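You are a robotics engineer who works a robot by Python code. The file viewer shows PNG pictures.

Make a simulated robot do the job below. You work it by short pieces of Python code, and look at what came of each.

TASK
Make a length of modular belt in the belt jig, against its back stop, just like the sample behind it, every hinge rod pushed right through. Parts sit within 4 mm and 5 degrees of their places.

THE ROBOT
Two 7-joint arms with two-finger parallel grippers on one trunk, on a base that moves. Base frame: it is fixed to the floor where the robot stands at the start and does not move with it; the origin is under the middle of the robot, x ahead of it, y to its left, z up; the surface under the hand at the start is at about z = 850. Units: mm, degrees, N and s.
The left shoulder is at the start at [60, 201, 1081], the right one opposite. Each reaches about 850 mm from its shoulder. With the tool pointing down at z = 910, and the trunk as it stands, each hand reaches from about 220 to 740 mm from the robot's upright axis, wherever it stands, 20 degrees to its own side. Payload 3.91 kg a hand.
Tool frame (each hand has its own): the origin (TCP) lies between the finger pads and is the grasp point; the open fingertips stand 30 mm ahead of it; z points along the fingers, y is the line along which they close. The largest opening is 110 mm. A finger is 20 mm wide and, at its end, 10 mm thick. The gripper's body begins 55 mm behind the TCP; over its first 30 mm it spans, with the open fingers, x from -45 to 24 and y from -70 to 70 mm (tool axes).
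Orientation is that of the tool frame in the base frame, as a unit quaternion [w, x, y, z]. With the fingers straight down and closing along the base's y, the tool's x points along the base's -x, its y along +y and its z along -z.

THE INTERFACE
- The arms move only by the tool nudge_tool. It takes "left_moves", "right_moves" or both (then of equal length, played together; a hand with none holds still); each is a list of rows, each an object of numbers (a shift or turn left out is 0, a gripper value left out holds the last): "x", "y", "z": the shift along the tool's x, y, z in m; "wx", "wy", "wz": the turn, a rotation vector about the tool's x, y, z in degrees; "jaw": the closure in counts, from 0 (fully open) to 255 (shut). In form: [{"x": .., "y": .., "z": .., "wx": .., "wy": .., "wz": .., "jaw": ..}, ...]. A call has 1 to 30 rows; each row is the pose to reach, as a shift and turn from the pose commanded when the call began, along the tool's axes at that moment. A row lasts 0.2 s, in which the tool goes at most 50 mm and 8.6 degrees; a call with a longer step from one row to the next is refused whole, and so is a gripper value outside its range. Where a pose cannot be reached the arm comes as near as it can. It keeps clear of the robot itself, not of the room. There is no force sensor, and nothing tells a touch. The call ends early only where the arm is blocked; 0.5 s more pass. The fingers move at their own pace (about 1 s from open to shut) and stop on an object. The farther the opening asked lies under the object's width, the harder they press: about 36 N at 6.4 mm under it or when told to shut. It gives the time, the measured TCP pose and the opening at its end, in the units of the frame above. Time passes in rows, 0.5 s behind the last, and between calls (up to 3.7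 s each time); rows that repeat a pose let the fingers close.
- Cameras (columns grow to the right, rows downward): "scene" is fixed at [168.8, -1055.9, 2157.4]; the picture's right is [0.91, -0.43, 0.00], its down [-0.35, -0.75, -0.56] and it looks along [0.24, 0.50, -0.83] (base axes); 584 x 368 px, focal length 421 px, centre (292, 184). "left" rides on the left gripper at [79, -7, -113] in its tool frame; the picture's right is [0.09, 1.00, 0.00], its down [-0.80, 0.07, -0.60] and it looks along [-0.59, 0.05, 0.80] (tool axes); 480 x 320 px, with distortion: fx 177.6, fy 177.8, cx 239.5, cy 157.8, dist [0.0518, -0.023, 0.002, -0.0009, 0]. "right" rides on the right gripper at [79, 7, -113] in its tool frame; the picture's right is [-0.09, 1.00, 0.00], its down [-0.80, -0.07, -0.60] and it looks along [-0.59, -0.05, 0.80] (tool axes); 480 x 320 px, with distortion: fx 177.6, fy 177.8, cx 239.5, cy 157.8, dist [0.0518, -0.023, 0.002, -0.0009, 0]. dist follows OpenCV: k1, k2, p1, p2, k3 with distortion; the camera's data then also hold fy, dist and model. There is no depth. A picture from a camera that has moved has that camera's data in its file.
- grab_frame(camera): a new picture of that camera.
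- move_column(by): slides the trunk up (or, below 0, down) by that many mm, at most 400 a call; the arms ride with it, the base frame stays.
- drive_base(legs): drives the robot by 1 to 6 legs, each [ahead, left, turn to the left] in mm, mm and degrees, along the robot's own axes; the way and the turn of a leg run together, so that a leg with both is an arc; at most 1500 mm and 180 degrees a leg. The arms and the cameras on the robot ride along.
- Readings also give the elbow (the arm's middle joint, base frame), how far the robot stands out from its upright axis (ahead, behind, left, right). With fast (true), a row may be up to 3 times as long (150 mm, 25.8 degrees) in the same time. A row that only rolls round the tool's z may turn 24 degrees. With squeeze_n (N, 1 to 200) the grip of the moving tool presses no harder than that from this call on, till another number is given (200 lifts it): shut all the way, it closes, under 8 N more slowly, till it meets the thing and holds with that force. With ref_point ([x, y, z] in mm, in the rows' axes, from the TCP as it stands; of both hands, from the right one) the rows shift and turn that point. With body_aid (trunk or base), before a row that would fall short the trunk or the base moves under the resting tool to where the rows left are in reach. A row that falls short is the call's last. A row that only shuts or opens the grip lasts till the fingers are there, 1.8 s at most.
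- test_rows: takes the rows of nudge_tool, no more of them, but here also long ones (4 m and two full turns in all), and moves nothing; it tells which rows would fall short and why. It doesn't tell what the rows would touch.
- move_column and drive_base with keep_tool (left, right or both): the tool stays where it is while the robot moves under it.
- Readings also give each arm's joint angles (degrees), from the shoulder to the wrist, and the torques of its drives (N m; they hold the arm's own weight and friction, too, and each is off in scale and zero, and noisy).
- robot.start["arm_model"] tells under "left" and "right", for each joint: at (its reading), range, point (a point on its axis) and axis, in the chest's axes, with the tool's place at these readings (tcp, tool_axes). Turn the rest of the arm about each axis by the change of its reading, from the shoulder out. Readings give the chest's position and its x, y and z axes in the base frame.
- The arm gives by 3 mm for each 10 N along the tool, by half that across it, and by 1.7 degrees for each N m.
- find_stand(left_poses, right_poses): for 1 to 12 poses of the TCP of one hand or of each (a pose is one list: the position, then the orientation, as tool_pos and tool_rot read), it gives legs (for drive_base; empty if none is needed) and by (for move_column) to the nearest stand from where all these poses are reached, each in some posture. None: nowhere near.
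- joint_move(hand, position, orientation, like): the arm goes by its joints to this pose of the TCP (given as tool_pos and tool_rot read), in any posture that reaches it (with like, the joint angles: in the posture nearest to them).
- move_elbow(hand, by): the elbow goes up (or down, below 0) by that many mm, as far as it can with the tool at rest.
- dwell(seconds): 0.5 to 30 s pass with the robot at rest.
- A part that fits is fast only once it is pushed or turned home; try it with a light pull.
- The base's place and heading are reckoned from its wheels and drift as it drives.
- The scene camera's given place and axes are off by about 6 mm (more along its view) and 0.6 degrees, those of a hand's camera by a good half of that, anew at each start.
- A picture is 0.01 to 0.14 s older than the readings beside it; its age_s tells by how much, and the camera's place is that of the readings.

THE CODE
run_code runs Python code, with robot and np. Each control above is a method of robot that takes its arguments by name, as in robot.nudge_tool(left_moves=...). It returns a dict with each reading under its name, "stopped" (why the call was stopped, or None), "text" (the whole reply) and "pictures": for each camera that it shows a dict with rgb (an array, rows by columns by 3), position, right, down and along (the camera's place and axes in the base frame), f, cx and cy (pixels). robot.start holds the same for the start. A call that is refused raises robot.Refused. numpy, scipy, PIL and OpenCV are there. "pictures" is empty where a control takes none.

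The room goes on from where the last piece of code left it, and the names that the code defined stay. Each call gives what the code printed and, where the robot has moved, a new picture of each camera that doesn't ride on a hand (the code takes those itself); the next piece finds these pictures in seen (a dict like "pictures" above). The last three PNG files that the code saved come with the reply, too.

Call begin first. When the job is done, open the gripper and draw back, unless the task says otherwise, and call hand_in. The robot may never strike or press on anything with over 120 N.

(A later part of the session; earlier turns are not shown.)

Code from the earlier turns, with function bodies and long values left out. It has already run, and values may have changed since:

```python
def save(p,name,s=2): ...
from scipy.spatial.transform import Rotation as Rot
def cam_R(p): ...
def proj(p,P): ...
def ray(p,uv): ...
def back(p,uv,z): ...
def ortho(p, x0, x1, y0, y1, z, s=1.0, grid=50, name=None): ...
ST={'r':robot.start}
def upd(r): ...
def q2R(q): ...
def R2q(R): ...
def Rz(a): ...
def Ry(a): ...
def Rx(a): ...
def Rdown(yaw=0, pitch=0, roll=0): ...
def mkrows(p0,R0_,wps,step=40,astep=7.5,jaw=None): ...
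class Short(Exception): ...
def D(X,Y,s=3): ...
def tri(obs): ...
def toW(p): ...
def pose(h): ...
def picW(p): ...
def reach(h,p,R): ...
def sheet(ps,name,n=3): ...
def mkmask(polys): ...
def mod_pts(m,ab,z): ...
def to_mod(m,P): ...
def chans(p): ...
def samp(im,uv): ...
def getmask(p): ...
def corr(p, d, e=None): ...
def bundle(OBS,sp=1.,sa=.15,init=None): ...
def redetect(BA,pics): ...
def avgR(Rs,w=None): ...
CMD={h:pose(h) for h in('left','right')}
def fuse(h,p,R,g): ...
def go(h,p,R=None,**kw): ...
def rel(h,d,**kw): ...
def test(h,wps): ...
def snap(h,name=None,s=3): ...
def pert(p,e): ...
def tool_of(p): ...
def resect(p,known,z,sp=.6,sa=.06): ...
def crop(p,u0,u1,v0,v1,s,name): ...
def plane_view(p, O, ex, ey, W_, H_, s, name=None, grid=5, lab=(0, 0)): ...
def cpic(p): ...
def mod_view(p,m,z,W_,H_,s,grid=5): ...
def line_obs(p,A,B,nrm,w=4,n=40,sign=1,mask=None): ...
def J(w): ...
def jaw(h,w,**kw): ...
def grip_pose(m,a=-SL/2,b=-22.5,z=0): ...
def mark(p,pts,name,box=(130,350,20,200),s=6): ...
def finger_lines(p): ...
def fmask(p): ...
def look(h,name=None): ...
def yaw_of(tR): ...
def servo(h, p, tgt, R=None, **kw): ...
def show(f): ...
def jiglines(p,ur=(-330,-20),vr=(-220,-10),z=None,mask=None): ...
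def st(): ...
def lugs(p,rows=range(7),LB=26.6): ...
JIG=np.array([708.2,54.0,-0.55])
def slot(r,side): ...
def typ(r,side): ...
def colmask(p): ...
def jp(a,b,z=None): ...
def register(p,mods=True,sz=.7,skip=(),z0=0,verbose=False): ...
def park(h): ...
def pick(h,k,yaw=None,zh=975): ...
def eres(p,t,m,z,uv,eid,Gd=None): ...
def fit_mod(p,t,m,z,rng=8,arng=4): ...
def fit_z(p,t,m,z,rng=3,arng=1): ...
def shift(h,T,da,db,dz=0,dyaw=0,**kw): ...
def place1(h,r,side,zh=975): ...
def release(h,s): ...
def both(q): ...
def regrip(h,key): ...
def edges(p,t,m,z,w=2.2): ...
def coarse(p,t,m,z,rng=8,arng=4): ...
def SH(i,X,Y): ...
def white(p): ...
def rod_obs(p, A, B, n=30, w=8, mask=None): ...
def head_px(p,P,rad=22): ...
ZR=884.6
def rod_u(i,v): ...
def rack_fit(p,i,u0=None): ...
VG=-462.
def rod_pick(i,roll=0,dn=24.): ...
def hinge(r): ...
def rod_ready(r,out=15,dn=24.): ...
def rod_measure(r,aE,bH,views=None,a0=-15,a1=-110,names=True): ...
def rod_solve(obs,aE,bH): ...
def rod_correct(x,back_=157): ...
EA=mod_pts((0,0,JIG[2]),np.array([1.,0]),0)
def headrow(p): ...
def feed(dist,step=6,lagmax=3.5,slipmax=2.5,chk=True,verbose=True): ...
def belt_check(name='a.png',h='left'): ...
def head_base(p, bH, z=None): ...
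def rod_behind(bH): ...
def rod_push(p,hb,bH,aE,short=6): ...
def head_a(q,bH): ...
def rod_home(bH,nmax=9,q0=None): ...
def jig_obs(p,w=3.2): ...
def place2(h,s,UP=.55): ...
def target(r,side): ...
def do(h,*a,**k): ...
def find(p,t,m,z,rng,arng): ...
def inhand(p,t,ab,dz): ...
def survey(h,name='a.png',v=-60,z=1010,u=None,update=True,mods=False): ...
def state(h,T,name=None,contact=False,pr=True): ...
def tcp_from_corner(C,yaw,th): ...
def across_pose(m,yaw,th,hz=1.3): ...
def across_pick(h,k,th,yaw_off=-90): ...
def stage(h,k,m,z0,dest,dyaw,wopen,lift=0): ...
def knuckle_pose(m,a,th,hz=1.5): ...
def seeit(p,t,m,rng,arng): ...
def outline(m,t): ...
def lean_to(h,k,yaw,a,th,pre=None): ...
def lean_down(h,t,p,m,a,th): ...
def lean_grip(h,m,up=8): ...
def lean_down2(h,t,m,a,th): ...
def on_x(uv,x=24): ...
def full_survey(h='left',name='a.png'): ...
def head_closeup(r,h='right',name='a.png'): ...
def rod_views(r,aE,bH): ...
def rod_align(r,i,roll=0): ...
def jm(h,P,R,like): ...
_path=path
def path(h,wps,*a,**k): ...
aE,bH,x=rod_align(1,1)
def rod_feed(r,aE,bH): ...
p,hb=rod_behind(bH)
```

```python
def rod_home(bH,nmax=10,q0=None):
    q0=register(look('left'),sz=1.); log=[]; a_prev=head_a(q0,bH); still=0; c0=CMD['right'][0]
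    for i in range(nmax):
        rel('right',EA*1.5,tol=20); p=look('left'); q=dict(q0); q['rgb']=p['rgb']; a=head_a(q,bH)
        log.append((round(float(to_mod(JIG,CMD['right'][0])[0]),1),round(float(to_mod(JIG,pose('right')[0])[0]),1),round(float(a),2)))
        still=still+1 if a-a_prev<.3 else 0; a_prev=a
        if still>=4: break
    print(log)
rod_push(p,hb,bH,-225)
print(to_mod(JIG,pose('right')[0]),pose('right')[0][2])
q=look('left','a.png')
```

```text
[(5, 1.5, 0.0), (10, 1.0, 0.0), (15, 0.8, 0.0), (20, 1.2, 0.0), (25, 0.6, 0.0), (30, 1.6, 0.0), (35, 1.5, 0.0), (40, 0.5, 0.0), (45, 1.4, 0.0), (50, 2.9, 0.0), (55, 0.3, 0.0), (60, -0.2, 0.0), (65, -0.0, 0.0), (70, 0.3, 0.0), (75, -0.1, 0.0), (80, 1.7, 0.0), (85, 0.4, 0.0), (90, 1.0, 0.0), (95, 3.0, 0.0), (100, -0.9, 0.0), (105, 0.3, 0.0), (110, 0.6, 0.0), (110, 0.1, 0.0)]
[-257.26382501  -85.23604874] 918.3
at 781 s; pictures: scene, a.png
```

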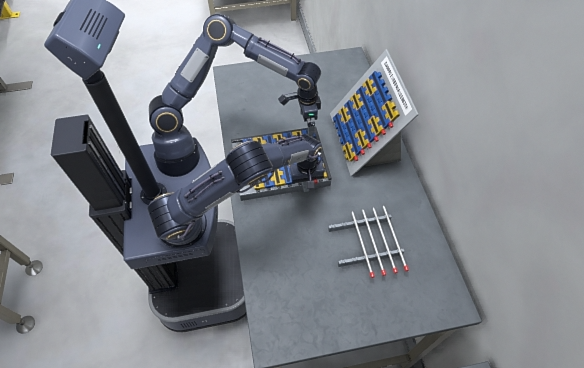

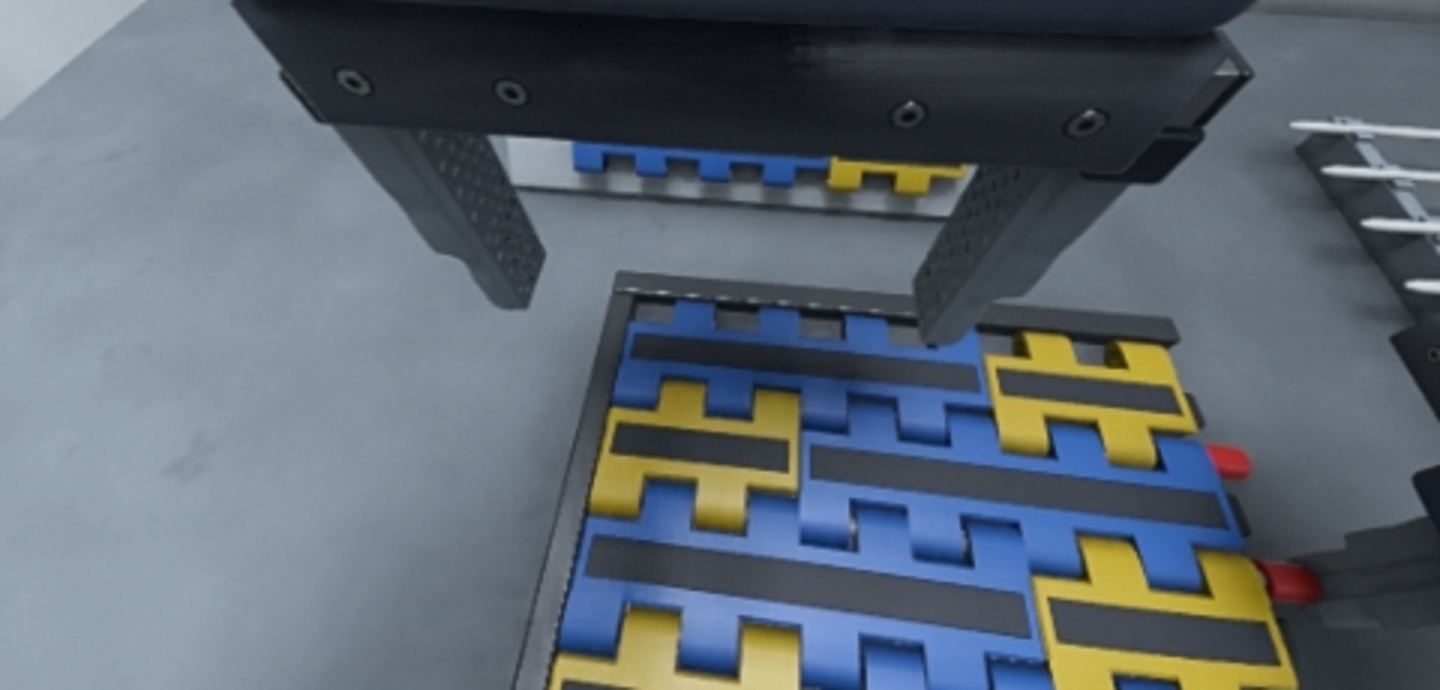

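```python
rod_home(bH)
q=look('left','a.png')
```

```text
[(-255.3, -256.1, -238.49), (-253.8, -255.0, -237.31), (-252.3, -252.3, -236.14), (-250.8, -252.1, -235.76), (-249.3, -251.9, -235.49), (-247.8, -251.7, -235.45), (-246.3, -252.0, -234.82), (-244.8, -251.9, -234.79), (-243.3, -251.8, -234.2), (-241.8, -251.7, -234.25)]
at 786 s; pictures: scene, a.png
```

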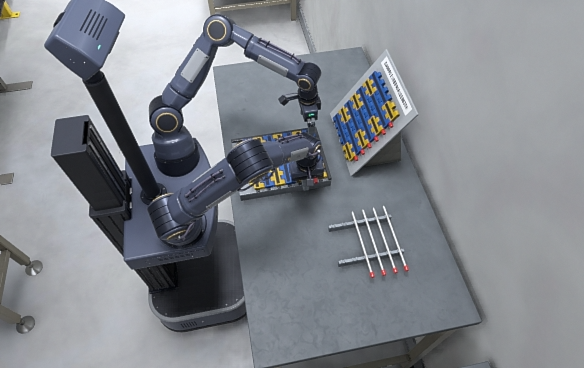

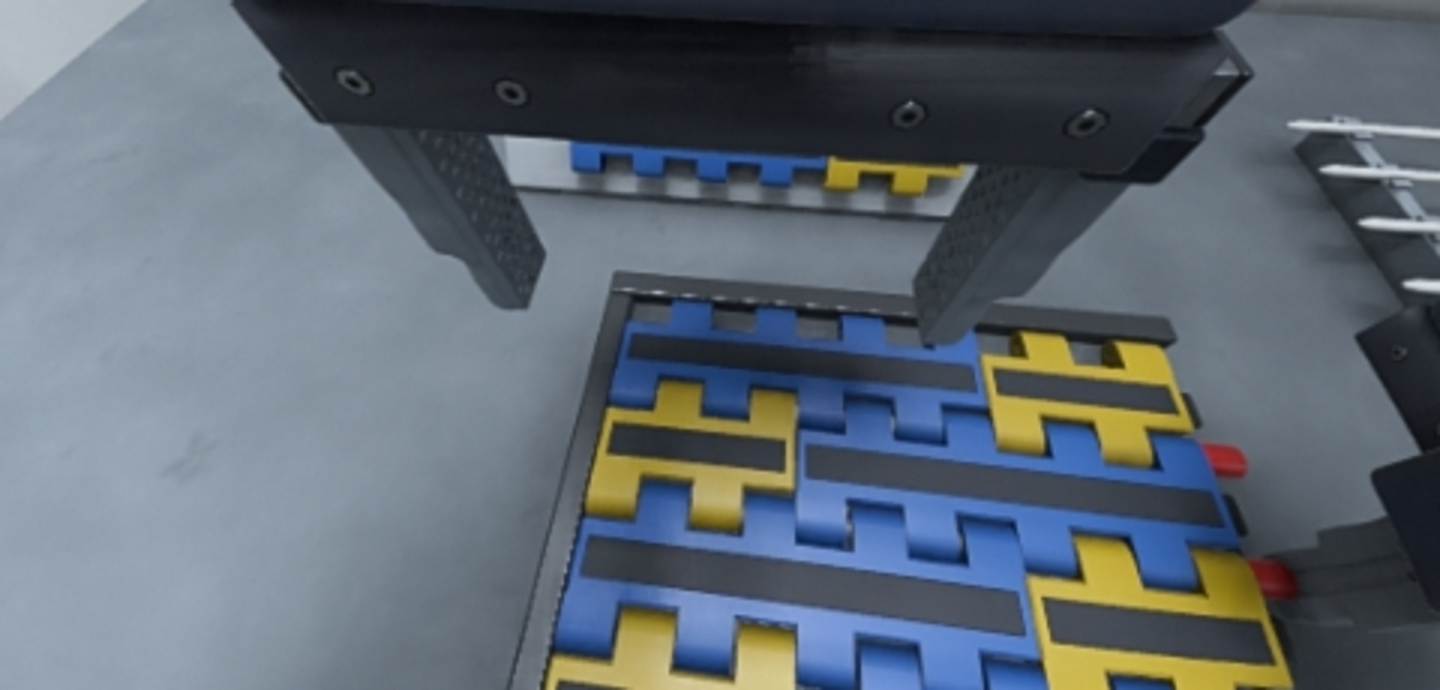

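```python
rel('right',-EA*25,tol=20); rel('right',(0,0,70)); jaw('right',22,squeeze_n=200)
go('right',[620,-430,1010],Rdown(89.55))
q=full_survey()
print(VG,ZR)
```

```text
0 L a  0.89 b  0.05 yaw -0.15  R a  1.28 b -0.47 yaw -0.89
1 L a  0.83 b  0.56 yaw -0.31  R a  1.38 b -0.79 yaw -0.42
2 L a  0.77 b  0.00 yaw -0.44  R a  1.58 b -1.42 yaw -0.44
3 L a  0.67 b  0.63 yaw -0.52  R a  0.61 b -0.94 yaw -0.54
4 L a  0.61 b  0.30 yaw -0.55  R a  0.40 b -0.75 yaw -0.55
5 L a  0.51 b -0.31 yaw  0.07  R a  0.27 b -0.17 yaw -0.42
6 L a  0.67 b -0.21 yaw  0.22  R a -0.26 b  0.08 yaw -0.30
hinge 0 holes, right to left [-1.3 -0.6 -1.  -0.  -0.7 -0.1 -0.4  0.   0.4  0.1  0.6  0.2]
hinge 1 holes, right to left [-1.6 -1.1 -1.3 -0.9 -0.5 -0.6 -0.2 -0.3  0.1  0.5  0.4  0.7]
hinge 2 holes, right to left [-1.6 -1.5 -1.2 -1.2 -0.8 -0.4 -0.5 -0.1  0.4  0.2  0.7  0.5]
hinge 3 holes, right to left [-1.  -1.4 -0.7 -1.  -0.3 -0.7  0.  -0.3  0.4  0.5  0.7  0.9]
hinge 4 holes, right to left [-0.7 -0.8 -0.4 -0.5 -0.1 -0.2  0.2  0.2 -0.3  0.6 -0.3  0.9]
hinge 5 holes, right to left [-0.1 -0.5  0.1 -0.2  0.   0.  -0.1  0.3 -0.2 -0.3 -0.4 -0.3]
-462.0 884.6
at 795 s; pictures: scene, a.png
```

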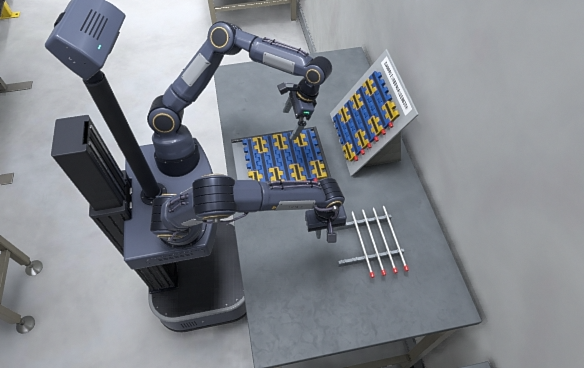

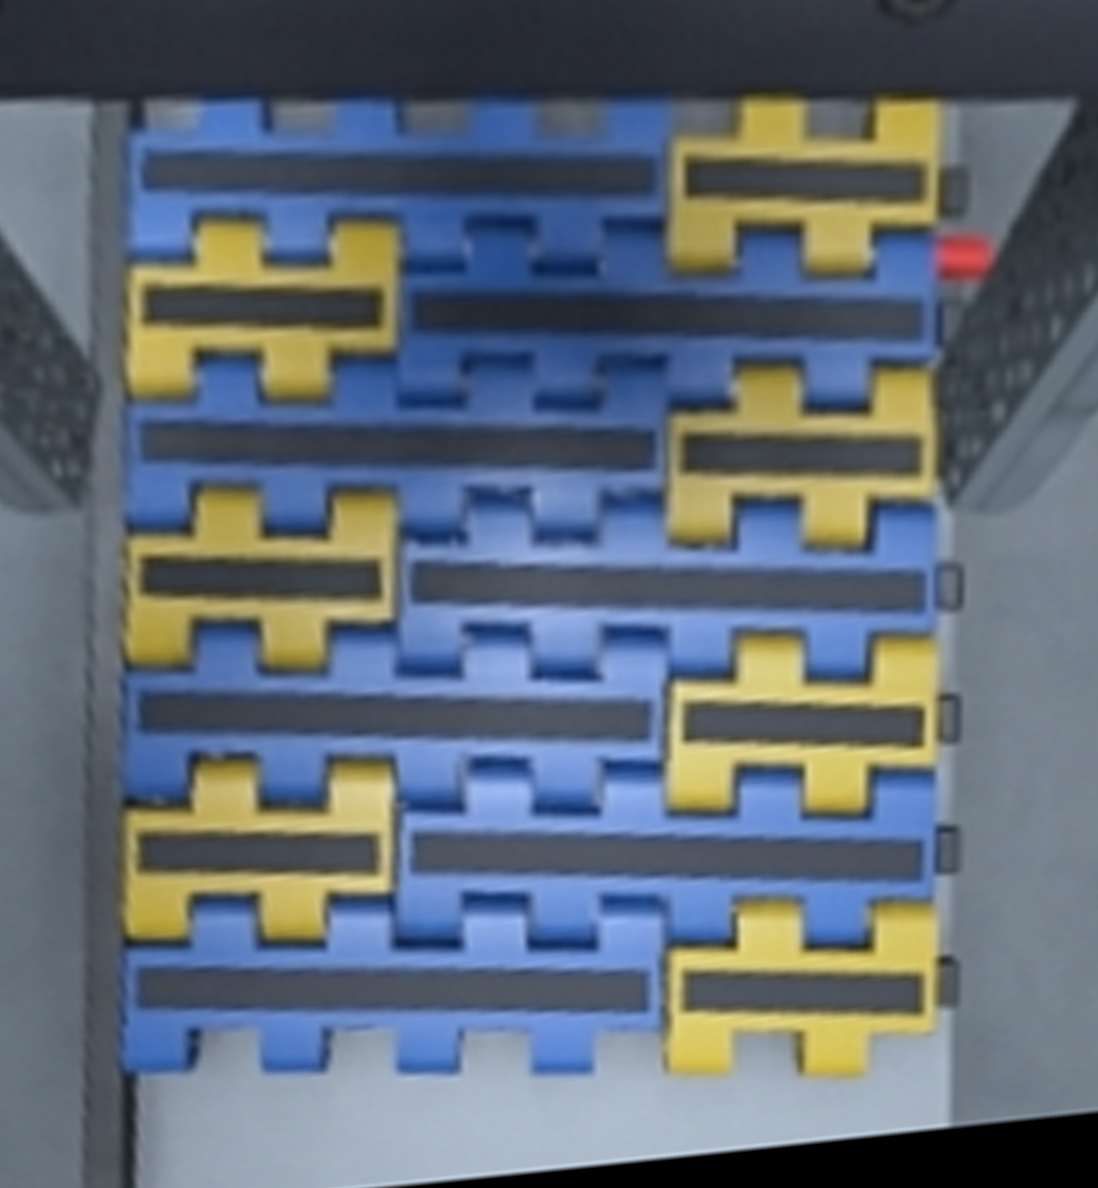

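```python
go('left',[600,60,1080],Rdown(0,0))
for i in (2,3,4,5):
    for roll in (0,-10,-20,-30):
        R=Rdown(89.55,0,roll); ax=R[:,2]; P=np.array([rod_u(i,VG),VG,ZR])-ax*24
        print(i,roll,ax.round(2),test('right',[(P-ax*60,R),(P,R)])[:110])
print(ST['r']['right_joint angles'])
```

```text
2 0 [ 0.  0. -1.] every row is in reach
2 -10 [ 0.17 -0.   -0.98] every row is in reach
2 -20 [ 0.34 -0.   -0.94] every row is in reach
2 -30 [ 0.5  -0.   -0.87] every row is in reach
3 0 [ 0.  0. -1.] every row is in reach
3 -10 [ 0.17 -0.   -0.98] every row is in reach
3 -20 [ 0.34 -0.   -0.94] every row is in reach
3 -30 [ 0.5  -0.   -0.87] every row is in reach
4 0 [ 0.  0. -1.] right hand would fall short: row 2, 3 (row 2: joint 4 at its end (1 is at the shoulder); short by 14.0 mm and 
4 -10 [ 0.17 -0.   -0.98] every row is in reach
4 -20 [ 0.34 -0.   -0.94] every row is in reach
4 -30 [ 0.5  -0.   -0.87] every row is in reach
5 0 [ 0.  0. -1.] right hand would fall short: row 2, 3 (row 2: joint 4 at its end (1 is at the shoulder); short by 52.0 mm and 
5 -10 [ 0.17 -0.   -0.98] right hand would fall short: row 3 (row 3: joint 4 at its end (1 is at the shoulder); short by 40.0 mm and 0.0
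5 -20 [ 0.34 -0.   -0.94] every row is in reach
5 -30 [ 0.5  -0.   -0.87] every row is in reach
[12.0, 27.8, 8.3, 88.6, -26.7, 64.6, -82.6]
at 796 s; pictures: scene
```

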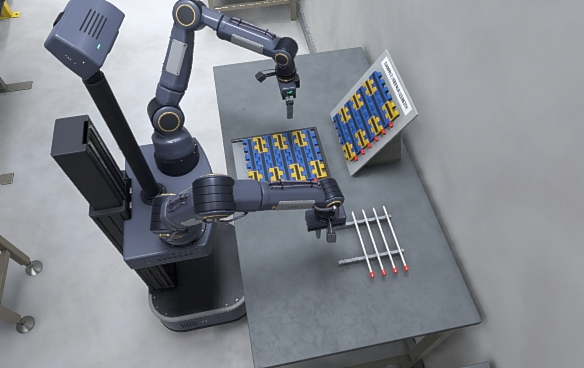

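```python
aE,bH,x=rod_align(2,2,0)
```

```text
rack {'u': np.float64(755.4), 'yaw': np.float64(-0.48), 'n': np.int64(51), 'vr': array([-540., -370.]), 'hv': np.float64(-550.42), 'wd': np.float64(5.74)}
  off [0.74 0.16 2.34] yaw -0.04 19
  off [0.08 0.68 0.71] yaw -0.08 15
width 4.9
hinge ends [[-224.58, -121.95], [-226.06, -121.9]]
  view [ 1.   0.7 -0.   0.   0.   0.1] (0, [(0, 'L'), (0, 'R'), (1, 'R'), (2, 'L'), (2, 'R'), (3, 'L'), (3, 'R'), (4, 'L'), (4, 'R'), (5, 'L'), (5, 'R')]) 45 21
  view [ 1.3  0.8 -0.2 -0.   0.  -0. ] (2, [(0, 'L'), (0, 'R'), (1, 'L'), (1, 'R'), (2, 'L'), (2, 'R'), (3, 'L'), (3, 'R')]) 19 40
rod at entrance: db 3.77 dz 2.09 ; 100 mm back it is further by db 0.06 dz -0.85 ; rms 0.05
  view [-0.1  1.3  0.6  0.  -0.   0. ] (1, [(0, 'L'), (0, 'R'), (1, 'L'), (1, 'R'), (2, 'L'), (2, 'R'), (3, 'L'), (3, 'R')]) 20 40
  view [0.6 1.2 1.1 0.1 0.  0.1] (0, [(0, 'L'), (0, 'R'), (1, 'R'), (2, 'L'), (2, 'R'), (3, 'L'), (3, 'R'), (4, 'L'), (4, 'R'), (5, 'L'), (5, 'R')]) 53 17
rod at entrance: db -0.50 dz 0.39 ; 100 mm back it is further by db 0.12 dz -0.13 ; rms 0.04
at 814 s; pictures: scene, a.png
```

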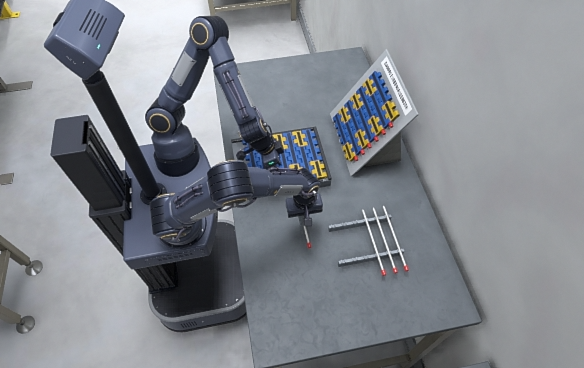

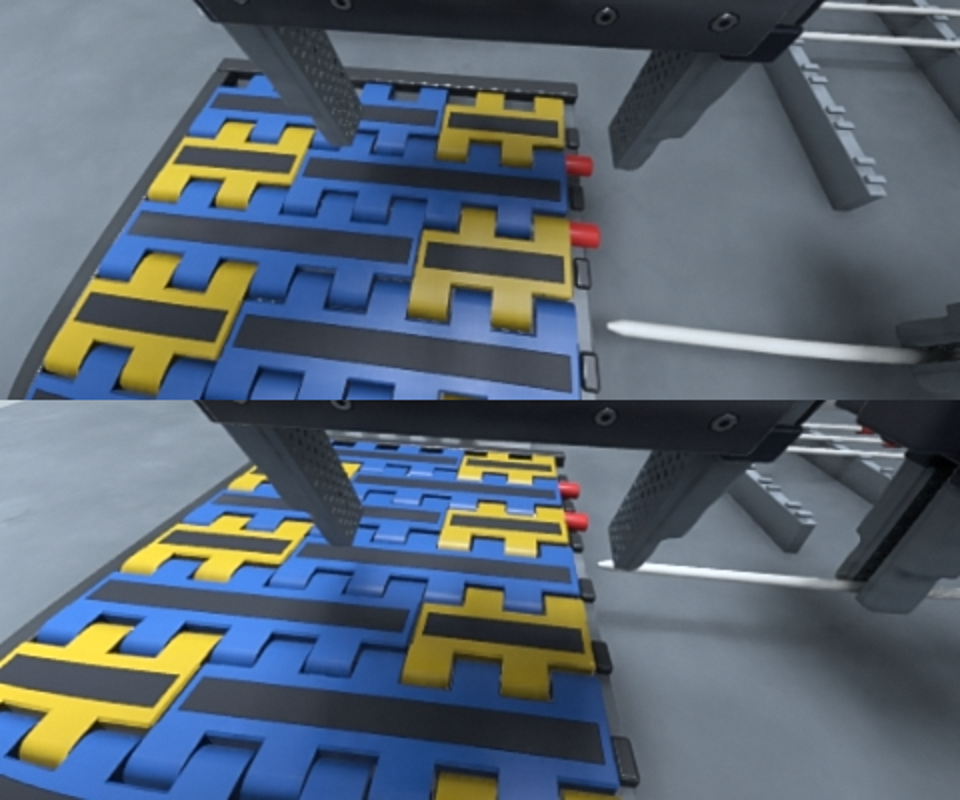

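```python
rod_feed(2,aE,bH)
```

```text
tool a -386.2
[(5, 0.1, 0.0), (10, 0.1, 0.0), (15, -1.4, 0.0), (20, -2.3, 0.0), (25, -1.1, 0.0), (30, -0.8, 0.0)]
[(6, -1.7, 0.0), (13, -0.1, 0.0), (20, -1.0, 0.0), (26, 0.9, 0.0), (32, 0.4, 0.0), (39, 0.2, 0.0), (46, -0.6, 0.0), (52, -0.2, 0.2), (58, -0.7, 0.0), (65, -0.3, 0.2), (72, 0.9, 0.2), (78, 0.1, 0.2), (84, 0.5, 0.2), (91, 0.3, 0.2), (98, 0.1, 0.2), (104, 0.3, 0.2)]
[-251.8 -123.3]
   (0, 'L') change [-0.23  0.35] 0.25
   (1, 'L') change [-0.13 -0.01] -0.36
   (1, 'R') change [-0.02  0.12] -0.27
   (2, 'L') change [-0.26 -0.29] -0.75
   (2, 'R') change [-0.25 -0.23] -0.24
   (3, 'L') change [-0.25 -0.1 ] 0.09
   (3, 'R') change [ 0.81 -0.38] 0.13
at 830 s; pictures: scene, a.png
```

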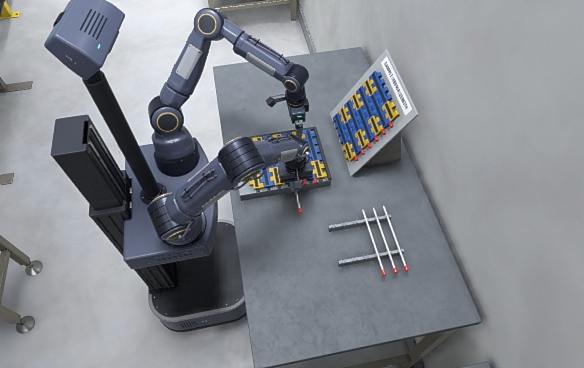

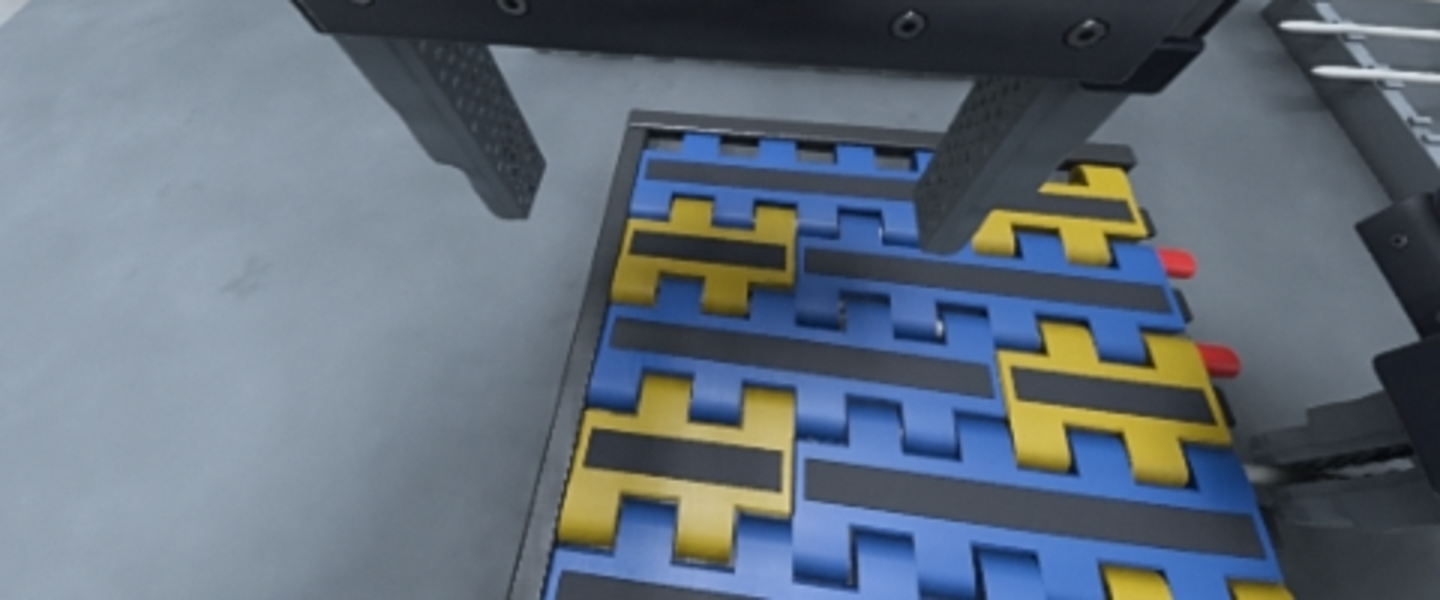

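```python
p,hb=rod_behind(bH)
```

```text
head base/end (np.float64(-335.25), np.float64(-355.25)) centre [-342.3 -123.6] tool [-366.7 -123.1] 946.3
at 833 s; pictures: scene, a.png
```

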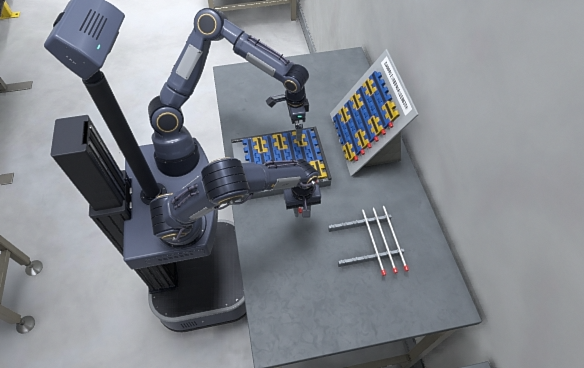

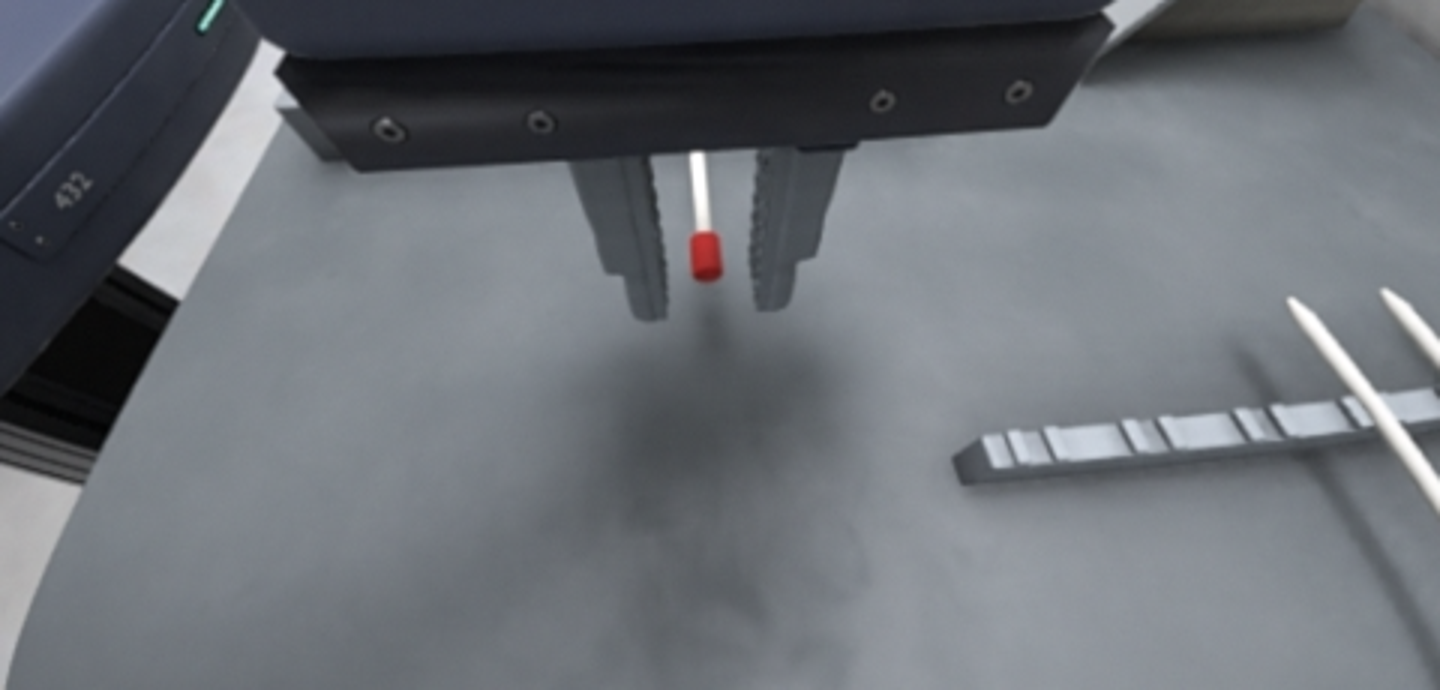

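```python
rod_push(p,hb,bH,-225)
print(to_mod(JIG,pose('right')[0]),pose('right')[0][2])
rod_home(bH,nmax=9)
q=look('left','a.png')
```

```text
[(5, 1.8, 0.0), (10, -0.2, 0.0), (15, 0.5, 0.0), (20, -0.2, 0.0), (25, -1.3, 0.0), (30, 0.7, 0.0), (35, -1.6, 0.0), (40, -0.6, 0.0), (45, -0.2, 0.0), (50, 0.4, 0.0), (55, -0.8, 0.0), (60, -1.6, 0.0), (65, -0.3, 0.0), (70, 0.4, 0.0), (75, -0.8, 0.0), (80, 1.2, 0.0), (85, -1.1, 0.0), (90, -0.2, 0.0), (95, -0.4, 0.0), (100, -0.6, 0.0), (105, -1.4, 0.0), (109, -0.0, 0.0)]
[-256.78435473 -121.6923254 ] 918.3
[(-254.0, -255.5, -238.11), (-252.5, -252.5, -236.71), (-251.0, -251.8, -235.86), (-249.5, -251.5, -235.4), (-248.0, -252.5, -235.14), (-246.5, -252.6, -234.99), (-245.0, -251.8, -235.03), (-243.5, -251.6, -234.36), (-242.0, -251.1, -233.69)]
at 853 s; pictures: scene, a.png
```

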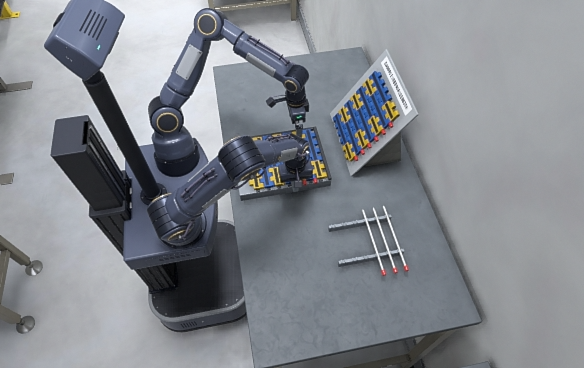

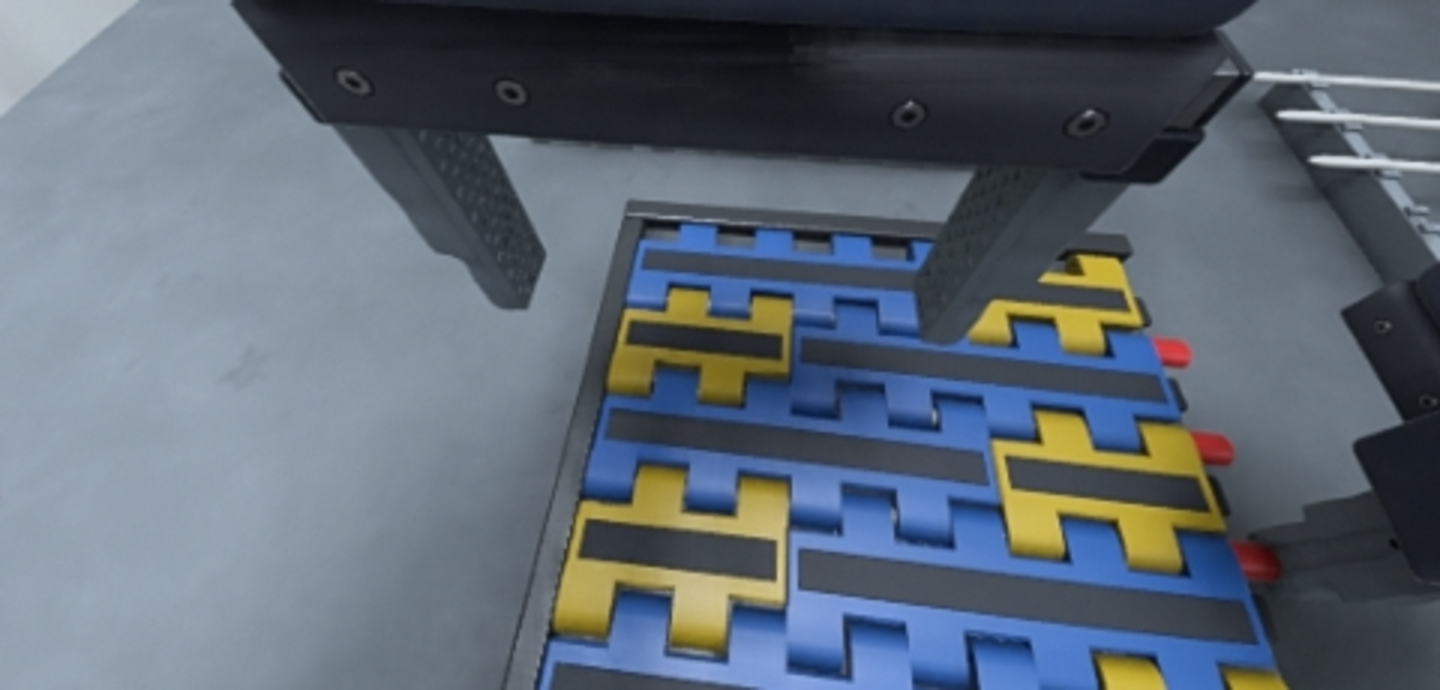

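```python
def rod_away():
    rel('right',-EA*25,tol=20); rel('right',(0,0,70)); jaw('right',22,squeeze_n=200)
    go('right',[620,-430,1010],Rdown(89.55))
rod_away()
q=full_survey()
```

```text
0 L a  0.84 b -0.00 yaw -0.15  R a  1.05 b -0.64 yaw -0.95
1 L a  0.61 b  0.12 yaw -0.93  R a  0.86 b -1.49 yaw -0.87
2 L a  0.47 b -0.97 yaw -0.87  R a  1.03 b -2.44 yaw -0.01
3 L a  0.74 b -0.48 yaw  0.04  R a  1.46 b -1.97 yaw -0.06
4 L a  0.61 b -1.47 yaw -0.36  R a  0.62 b -2.52 yaw -0.72
5 L a  0.56 b -0.73 yaw -0.55  R a  0.18 b -1.71 yaw -0.64
6 L a  0.64 b -0.70 yaw -0.40  R a -0.15 b -1.71 yaw -0.68
hinge 0 holes, right to left [-2.5 -0.8 -1.9 -0.2 -1.4 -0.1 -0.8 -0.  -0.3  0.1  0.3  0.2]
hinge 1 holes, right to left [-2.5 -2.2 -2.4 -1.6 -2.  -1.1 -1.4 -0.5 -0.8 -0.  -0.3  0.6]
hinge 2 holes, right to left [-2.  -2.4 -2.  -2.4 -2.  -1.7 -1.9 -1.1 -0.5 -0.5 -0.5  0. ]
hinge 3 holes, right to left [-2.9 -2.  -2.4 -2.  -1.9 -1.9 -1.6 -1.9 -1.4 -0.5 -1.2 -0.5]
hinge 4 holes, right to left [-2.4 -2.6 -2.  -2.2 -1.6 -1.8 -1.2 -1.5 -1.  -1.3 -0.6 -1.1]
hinge 5 holes, right to left [-2.  -2.2 -1.6 -1.8 -1.2 -1.4 -0.9 -1.  -0.6 -0.8 -0.4 -0.5]
at 862 s; pictures: scene, a.png
```

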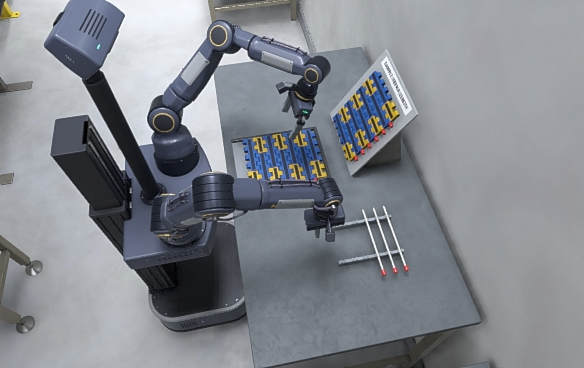

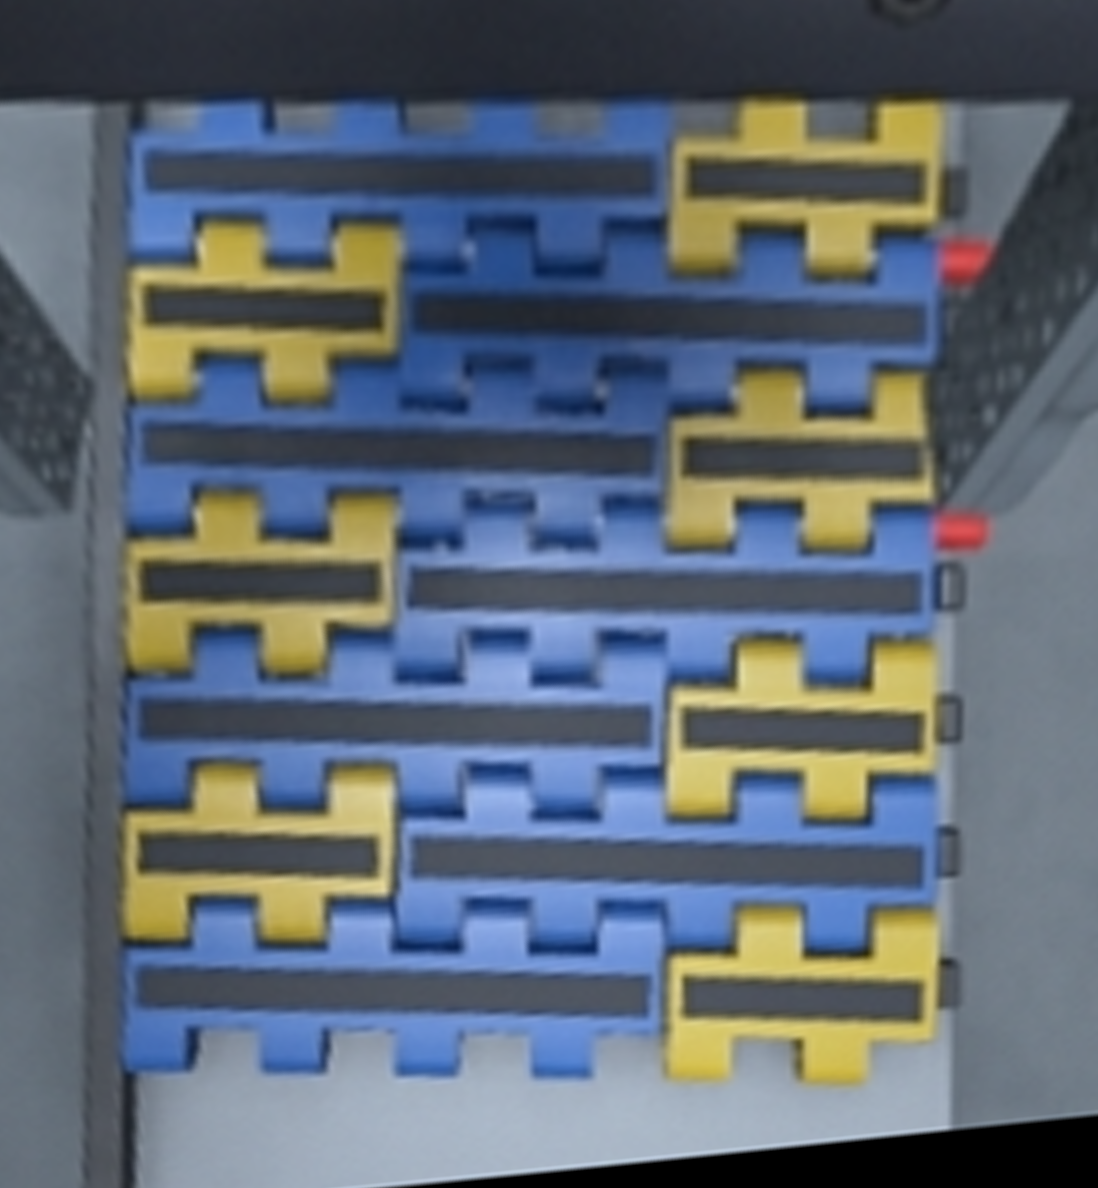

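```python
go('left',[600,60,1080],Rdown(0,0))
aE,bH,x=rod_align(3,3,-10)
```

```text
rack {'u': np.float64(793.62), 'yaw': np.float64(-0.54), 'n': np.int64(43), 'vr': array([-540., -370.]), 'hv': np.float64(-553.17), 'wd': np.float64(5.81)}
  off [-0.72 -2.07  0.1 ] yaw 0.25 16
  off [-0.65 -0.91  0.12] yaw 0.18 15
  off [-0.31 -1.3   0.74] yaw 0.34 16
width 4.4
hinge ends [[-225.02, -160.01], [-225.93, -160.94]]
  view [1.5 1.3 0.4 0.  0.  0. ] (0, [(1, 'R'), (2, 'L'), (2, 'R'), (3, 'L'), (3, 'R'), (4, 'L'), (4, 'R'), (5, 'L'), (5, 'R'), (6, 'L'), (6, 'R')]) 42 16
  view [ 1.8  1.3  0.5 -0.   0.   0. ] (2, [(0, 'L'), (0, 'R'), (1, 'L'), (1, 'R'), (2, 'L'), (2, 'R'), (3, 'L'), (3, 'R'), (4, 'L'), (4, 'R')]) 27 40
rod at entrance: db 1.54 dz -0.49 ; 100 mm back it is further by db -0.59 dz -0.69 ; rms 0.05
  view [-0.2  0.9  0.1 -0.  -0.  -0. ] (2, [(0, 'L'), (0, 'R'), (1, 'L'), (1, 'R'), (2, 'L'), (2, 'R'), (3, 'L'), (3, 'R'), (4, 'L'), (4, 'R')]) 23 40
  view [1.3 0.8 1.2 0.  0.1 0. ] (0, [(1, 'R'), (2, 'L'), (2, 'R'), (3, 'L'), (3, 'R'), (4, 'L'), (4, 'R'), (5, 'L'), (5, 'R'), (6, 'L'), (6, 'R')]) 40 17
rod at entrance: db -0.87 dz -1.04 ; 100 mm back it is further by db 0.31 dz 0.07 ; rms 0.04
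  view [ 0.1  1.6  0.2  0.1  0.1 -0. ] (0, [(1, 'R'), (2, 'L'), (2, 'R'), (3, 'L'), (3, 'R'), (4, 'L'), (4, 'R'), (5, 'L'), (5, 'R'), (6, 'L'), (6, 'R')]) 38 16
  view [ 1.6  1.3 -0.1  0.   0.1 -0.1] (2, [(0, 'L'), (0, 'R'), (1, 'L'), (1, 'R'), (2, 'L'), (2, 'R'), (3, 'L'), (3, 'R'), (4, 'L'), (4, 'R')]) 29 40
rod at entrance: db 0.99 dz -0.06 ; 100 mm back it is further by db 0.33 dz -0.19 ; rms 0.03
at 883 s; pictures: scene, a.png
```

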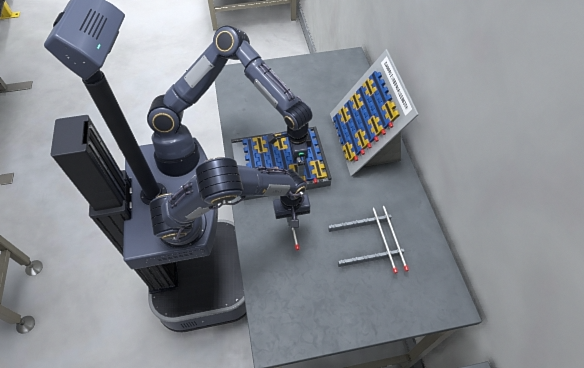

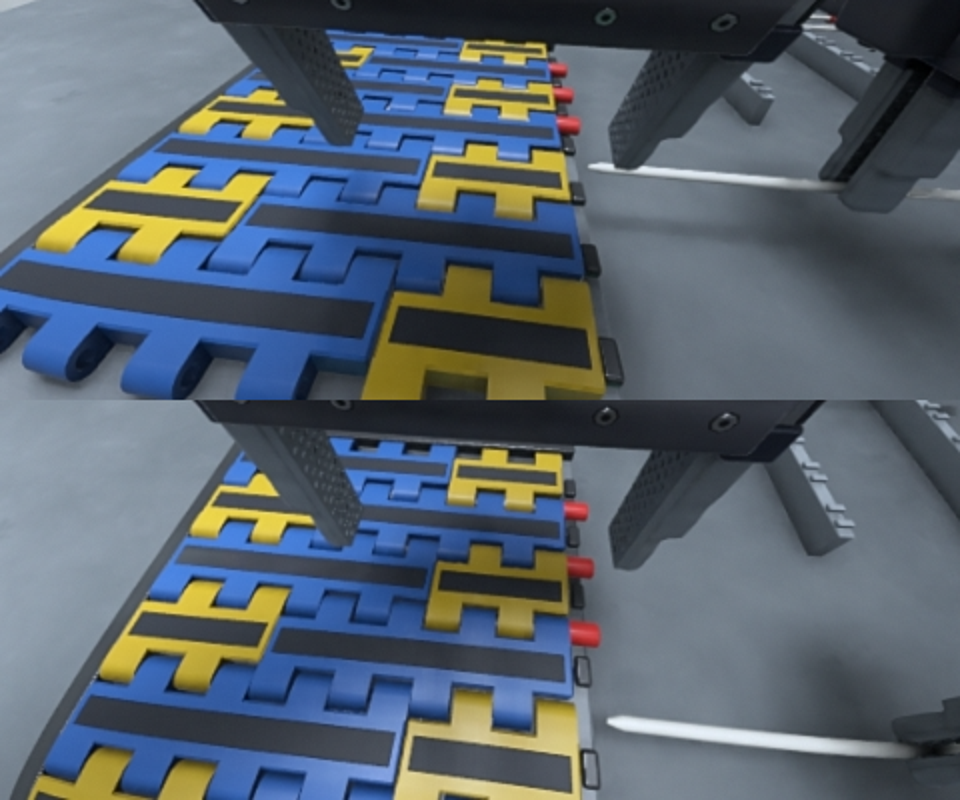

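```python
v=rod_views(3,aE,bH)[::-1]
obs=rod_measure(3,aE,bH,views=v); x=rod_solve(obs,aE,bH)
```

```text
view [-0.1  1.5  0.   0.1  0.  -0.1] (2, [(0, 'L'), (0, 'R'), (1, 'L'), (1, 'R'), (2, 'L'), (2, 'R'), (3, 'L'), (3, 'R'), (4, 'L'), (4, 'R')]) 24 40
  view [ 1.3  1.8  0.4 -0.  -0.  -0. ] (0, [(1, 'R'), (2, 'L'), (2, 'R'), (3, 'L'), (3, 'R'), (4, 'L'), (4, 'R'), (5, 'L'), (5, 'R'), (6, 'L'), (6, 'R')]) 43 28
rod at entrance: db -1.59 dz 1.42 ; 100 mm back it is further by db 0.15 dz -0.29 ; rms 0.04
at 884 s; pictures: scene
```

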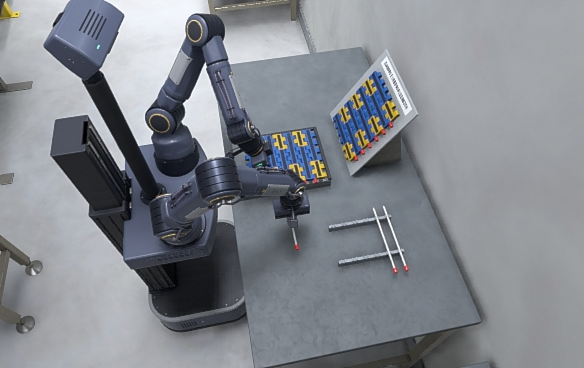

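```python
def rod_fine(r,aE,bH,x,n=3):
    v=rod_views(r,aE,bH)
    for it in range(n):
        if abs(x[0]-.3)<.8 and abs(x[1])<.8 and abs(x[2])<.6 and abs(x[3])<.6: break
        rod_correct((x-[.3,0,0,0])*np.array([.65,.65,.4,.4]))
        if np.linalg.norm(CMD['left'][0]-v[1][0])<np.linalg.norm(CMD['left'][0]-v[0][0]): vv=v[::-1]
        else: vv=v
        obs=rod_measure(r,aE,bH,views=vv); x=rod_solve(obs,aE,bH)
    return x
x=rod_fine(3,aE,bH,x)
```

```text
view [ 1.2  1.5  0.4  0.   0.  -0. ] (0, [(1, 'R'), (2, 'L'), (2, 'R'), (3, 'L'), (3, 'R'), (4, 'L'), (4, 'R'), (5, 'L'), (5, 'R'), (6, 'L'), (6, 'R')]) 41 25
  view [ 1.4  1.5 -0.  -0.   0.1  0. ] (2, [(0, 'L'), (0, 'R'), (1, 'L'), (1, 'R'), (2, 'L'), (2, 'R'), (3, 'L'), (3, 'R'), (4, 'L'), (4, 'R')]) 30 40
rod at entrance: db 1.44 dz -1.21 ; 100 mm back it is further by db -0.63 dz 0.51 ; rms 0.04
  view [ 0.1  1.6 -0.1 -0.  -0.  -0.1] (2, [(0, 'L'), (0, 'R'), (1, 'L'), (1, 'R'), (2, 'L'), (2, 'R'), (3, 'L'), (3, 'R'), (4, 'L'), (4, 'R')]) 24 40
  view [ 2.3  2.1 -0.4  0.1  0.1  0. ] (0, [(1, 'R'), (2, 'L'), (2, 'R'), (3, 'L'), (3, 'R'), (4, 'L'), (4, 'R'), (5, 'L'), (5, 'R'), (6, 'L'), (6, 'R')]) 48 14
rod at entrance: db 0.66 dz 0.18 ; 100 mm back it is further by db -0.58 dz 0.32 ; rms 0.04
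at 888 s; pictures: scene
```

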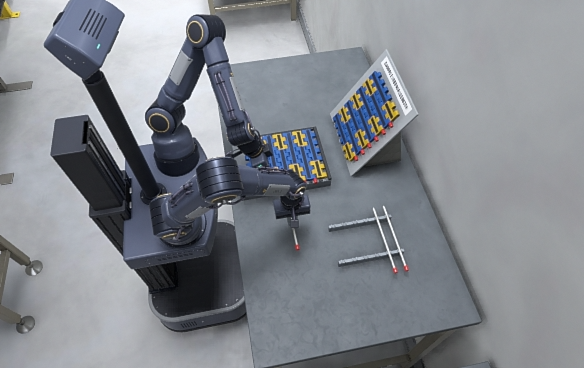

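```python
rod_feed(3,aE,bH)
```

```text
tool a -381.3
[(5, 1.7, 0.0), (10, 2.1, -0.2), (15, 2.6, 0.0), (20, 1.0, 0.0), (25, 1.6, 0.0), (30, 2.9, 0.0)]
[(6, -0.7, 0.0), (13, -0.8, 0.2), (20, -0.5, 0.2), (26, -1.6, 0.2), (32, -1.8, 0.0), (39, -2.1, 0.2), (46, -0.8, 0.2), (52, -0.7, 0.0), (58, -1.3, 0.2), (65, -1.1, 0.2), (72, -1.3, 0.2), (78, -2.8, 0.2), (84, -2.1, 0.0), (91, -1.9, 0.2), (98, -2.0, 0.2), (103, -1.2, 0.2)]
[-250.3 -160.3]
   (0, 'L') change [-0.18  0.01] 0.17
   (1, 'L') change [-0.06 -0.05] 0.69
   (1, 'R') change [0.07 0.23] 0.21
   (2, 'L') change [0.08 0.12] 0.08
   (2, 'R') change [0.06 0.52] -0.04
   (3, 'L') change [-0.21  0.09] -0.2
   (3, 'R') change [-0.13 -0.67] -0.53
   (4, 'L') change [-0.24 -0.16] -0.28
   (4, 'R') change [ 0.51 -0.1 ] 0.3
at 904 s; pictures: scene, a.png
```

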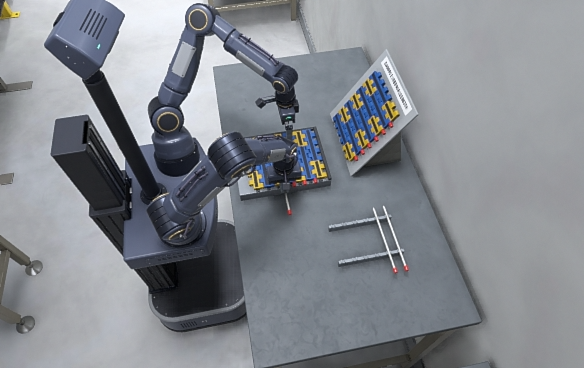

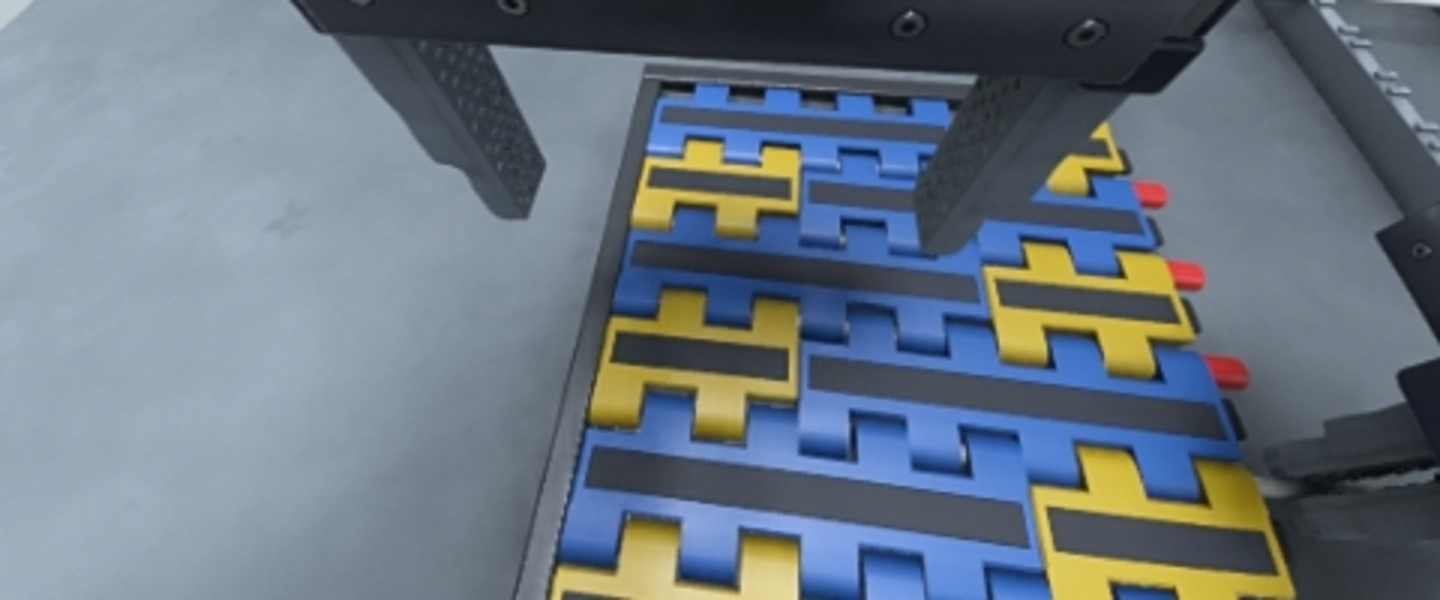

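```python
p,hb=rod_behind(bH)
```

```text
head base/end (np.float64(-335.5), np.float64(-355.5)) centre [-342.6 -161.4] tool [-368.2 -161.6] 951.6
at 907 s; pictures: scene, a.png
```

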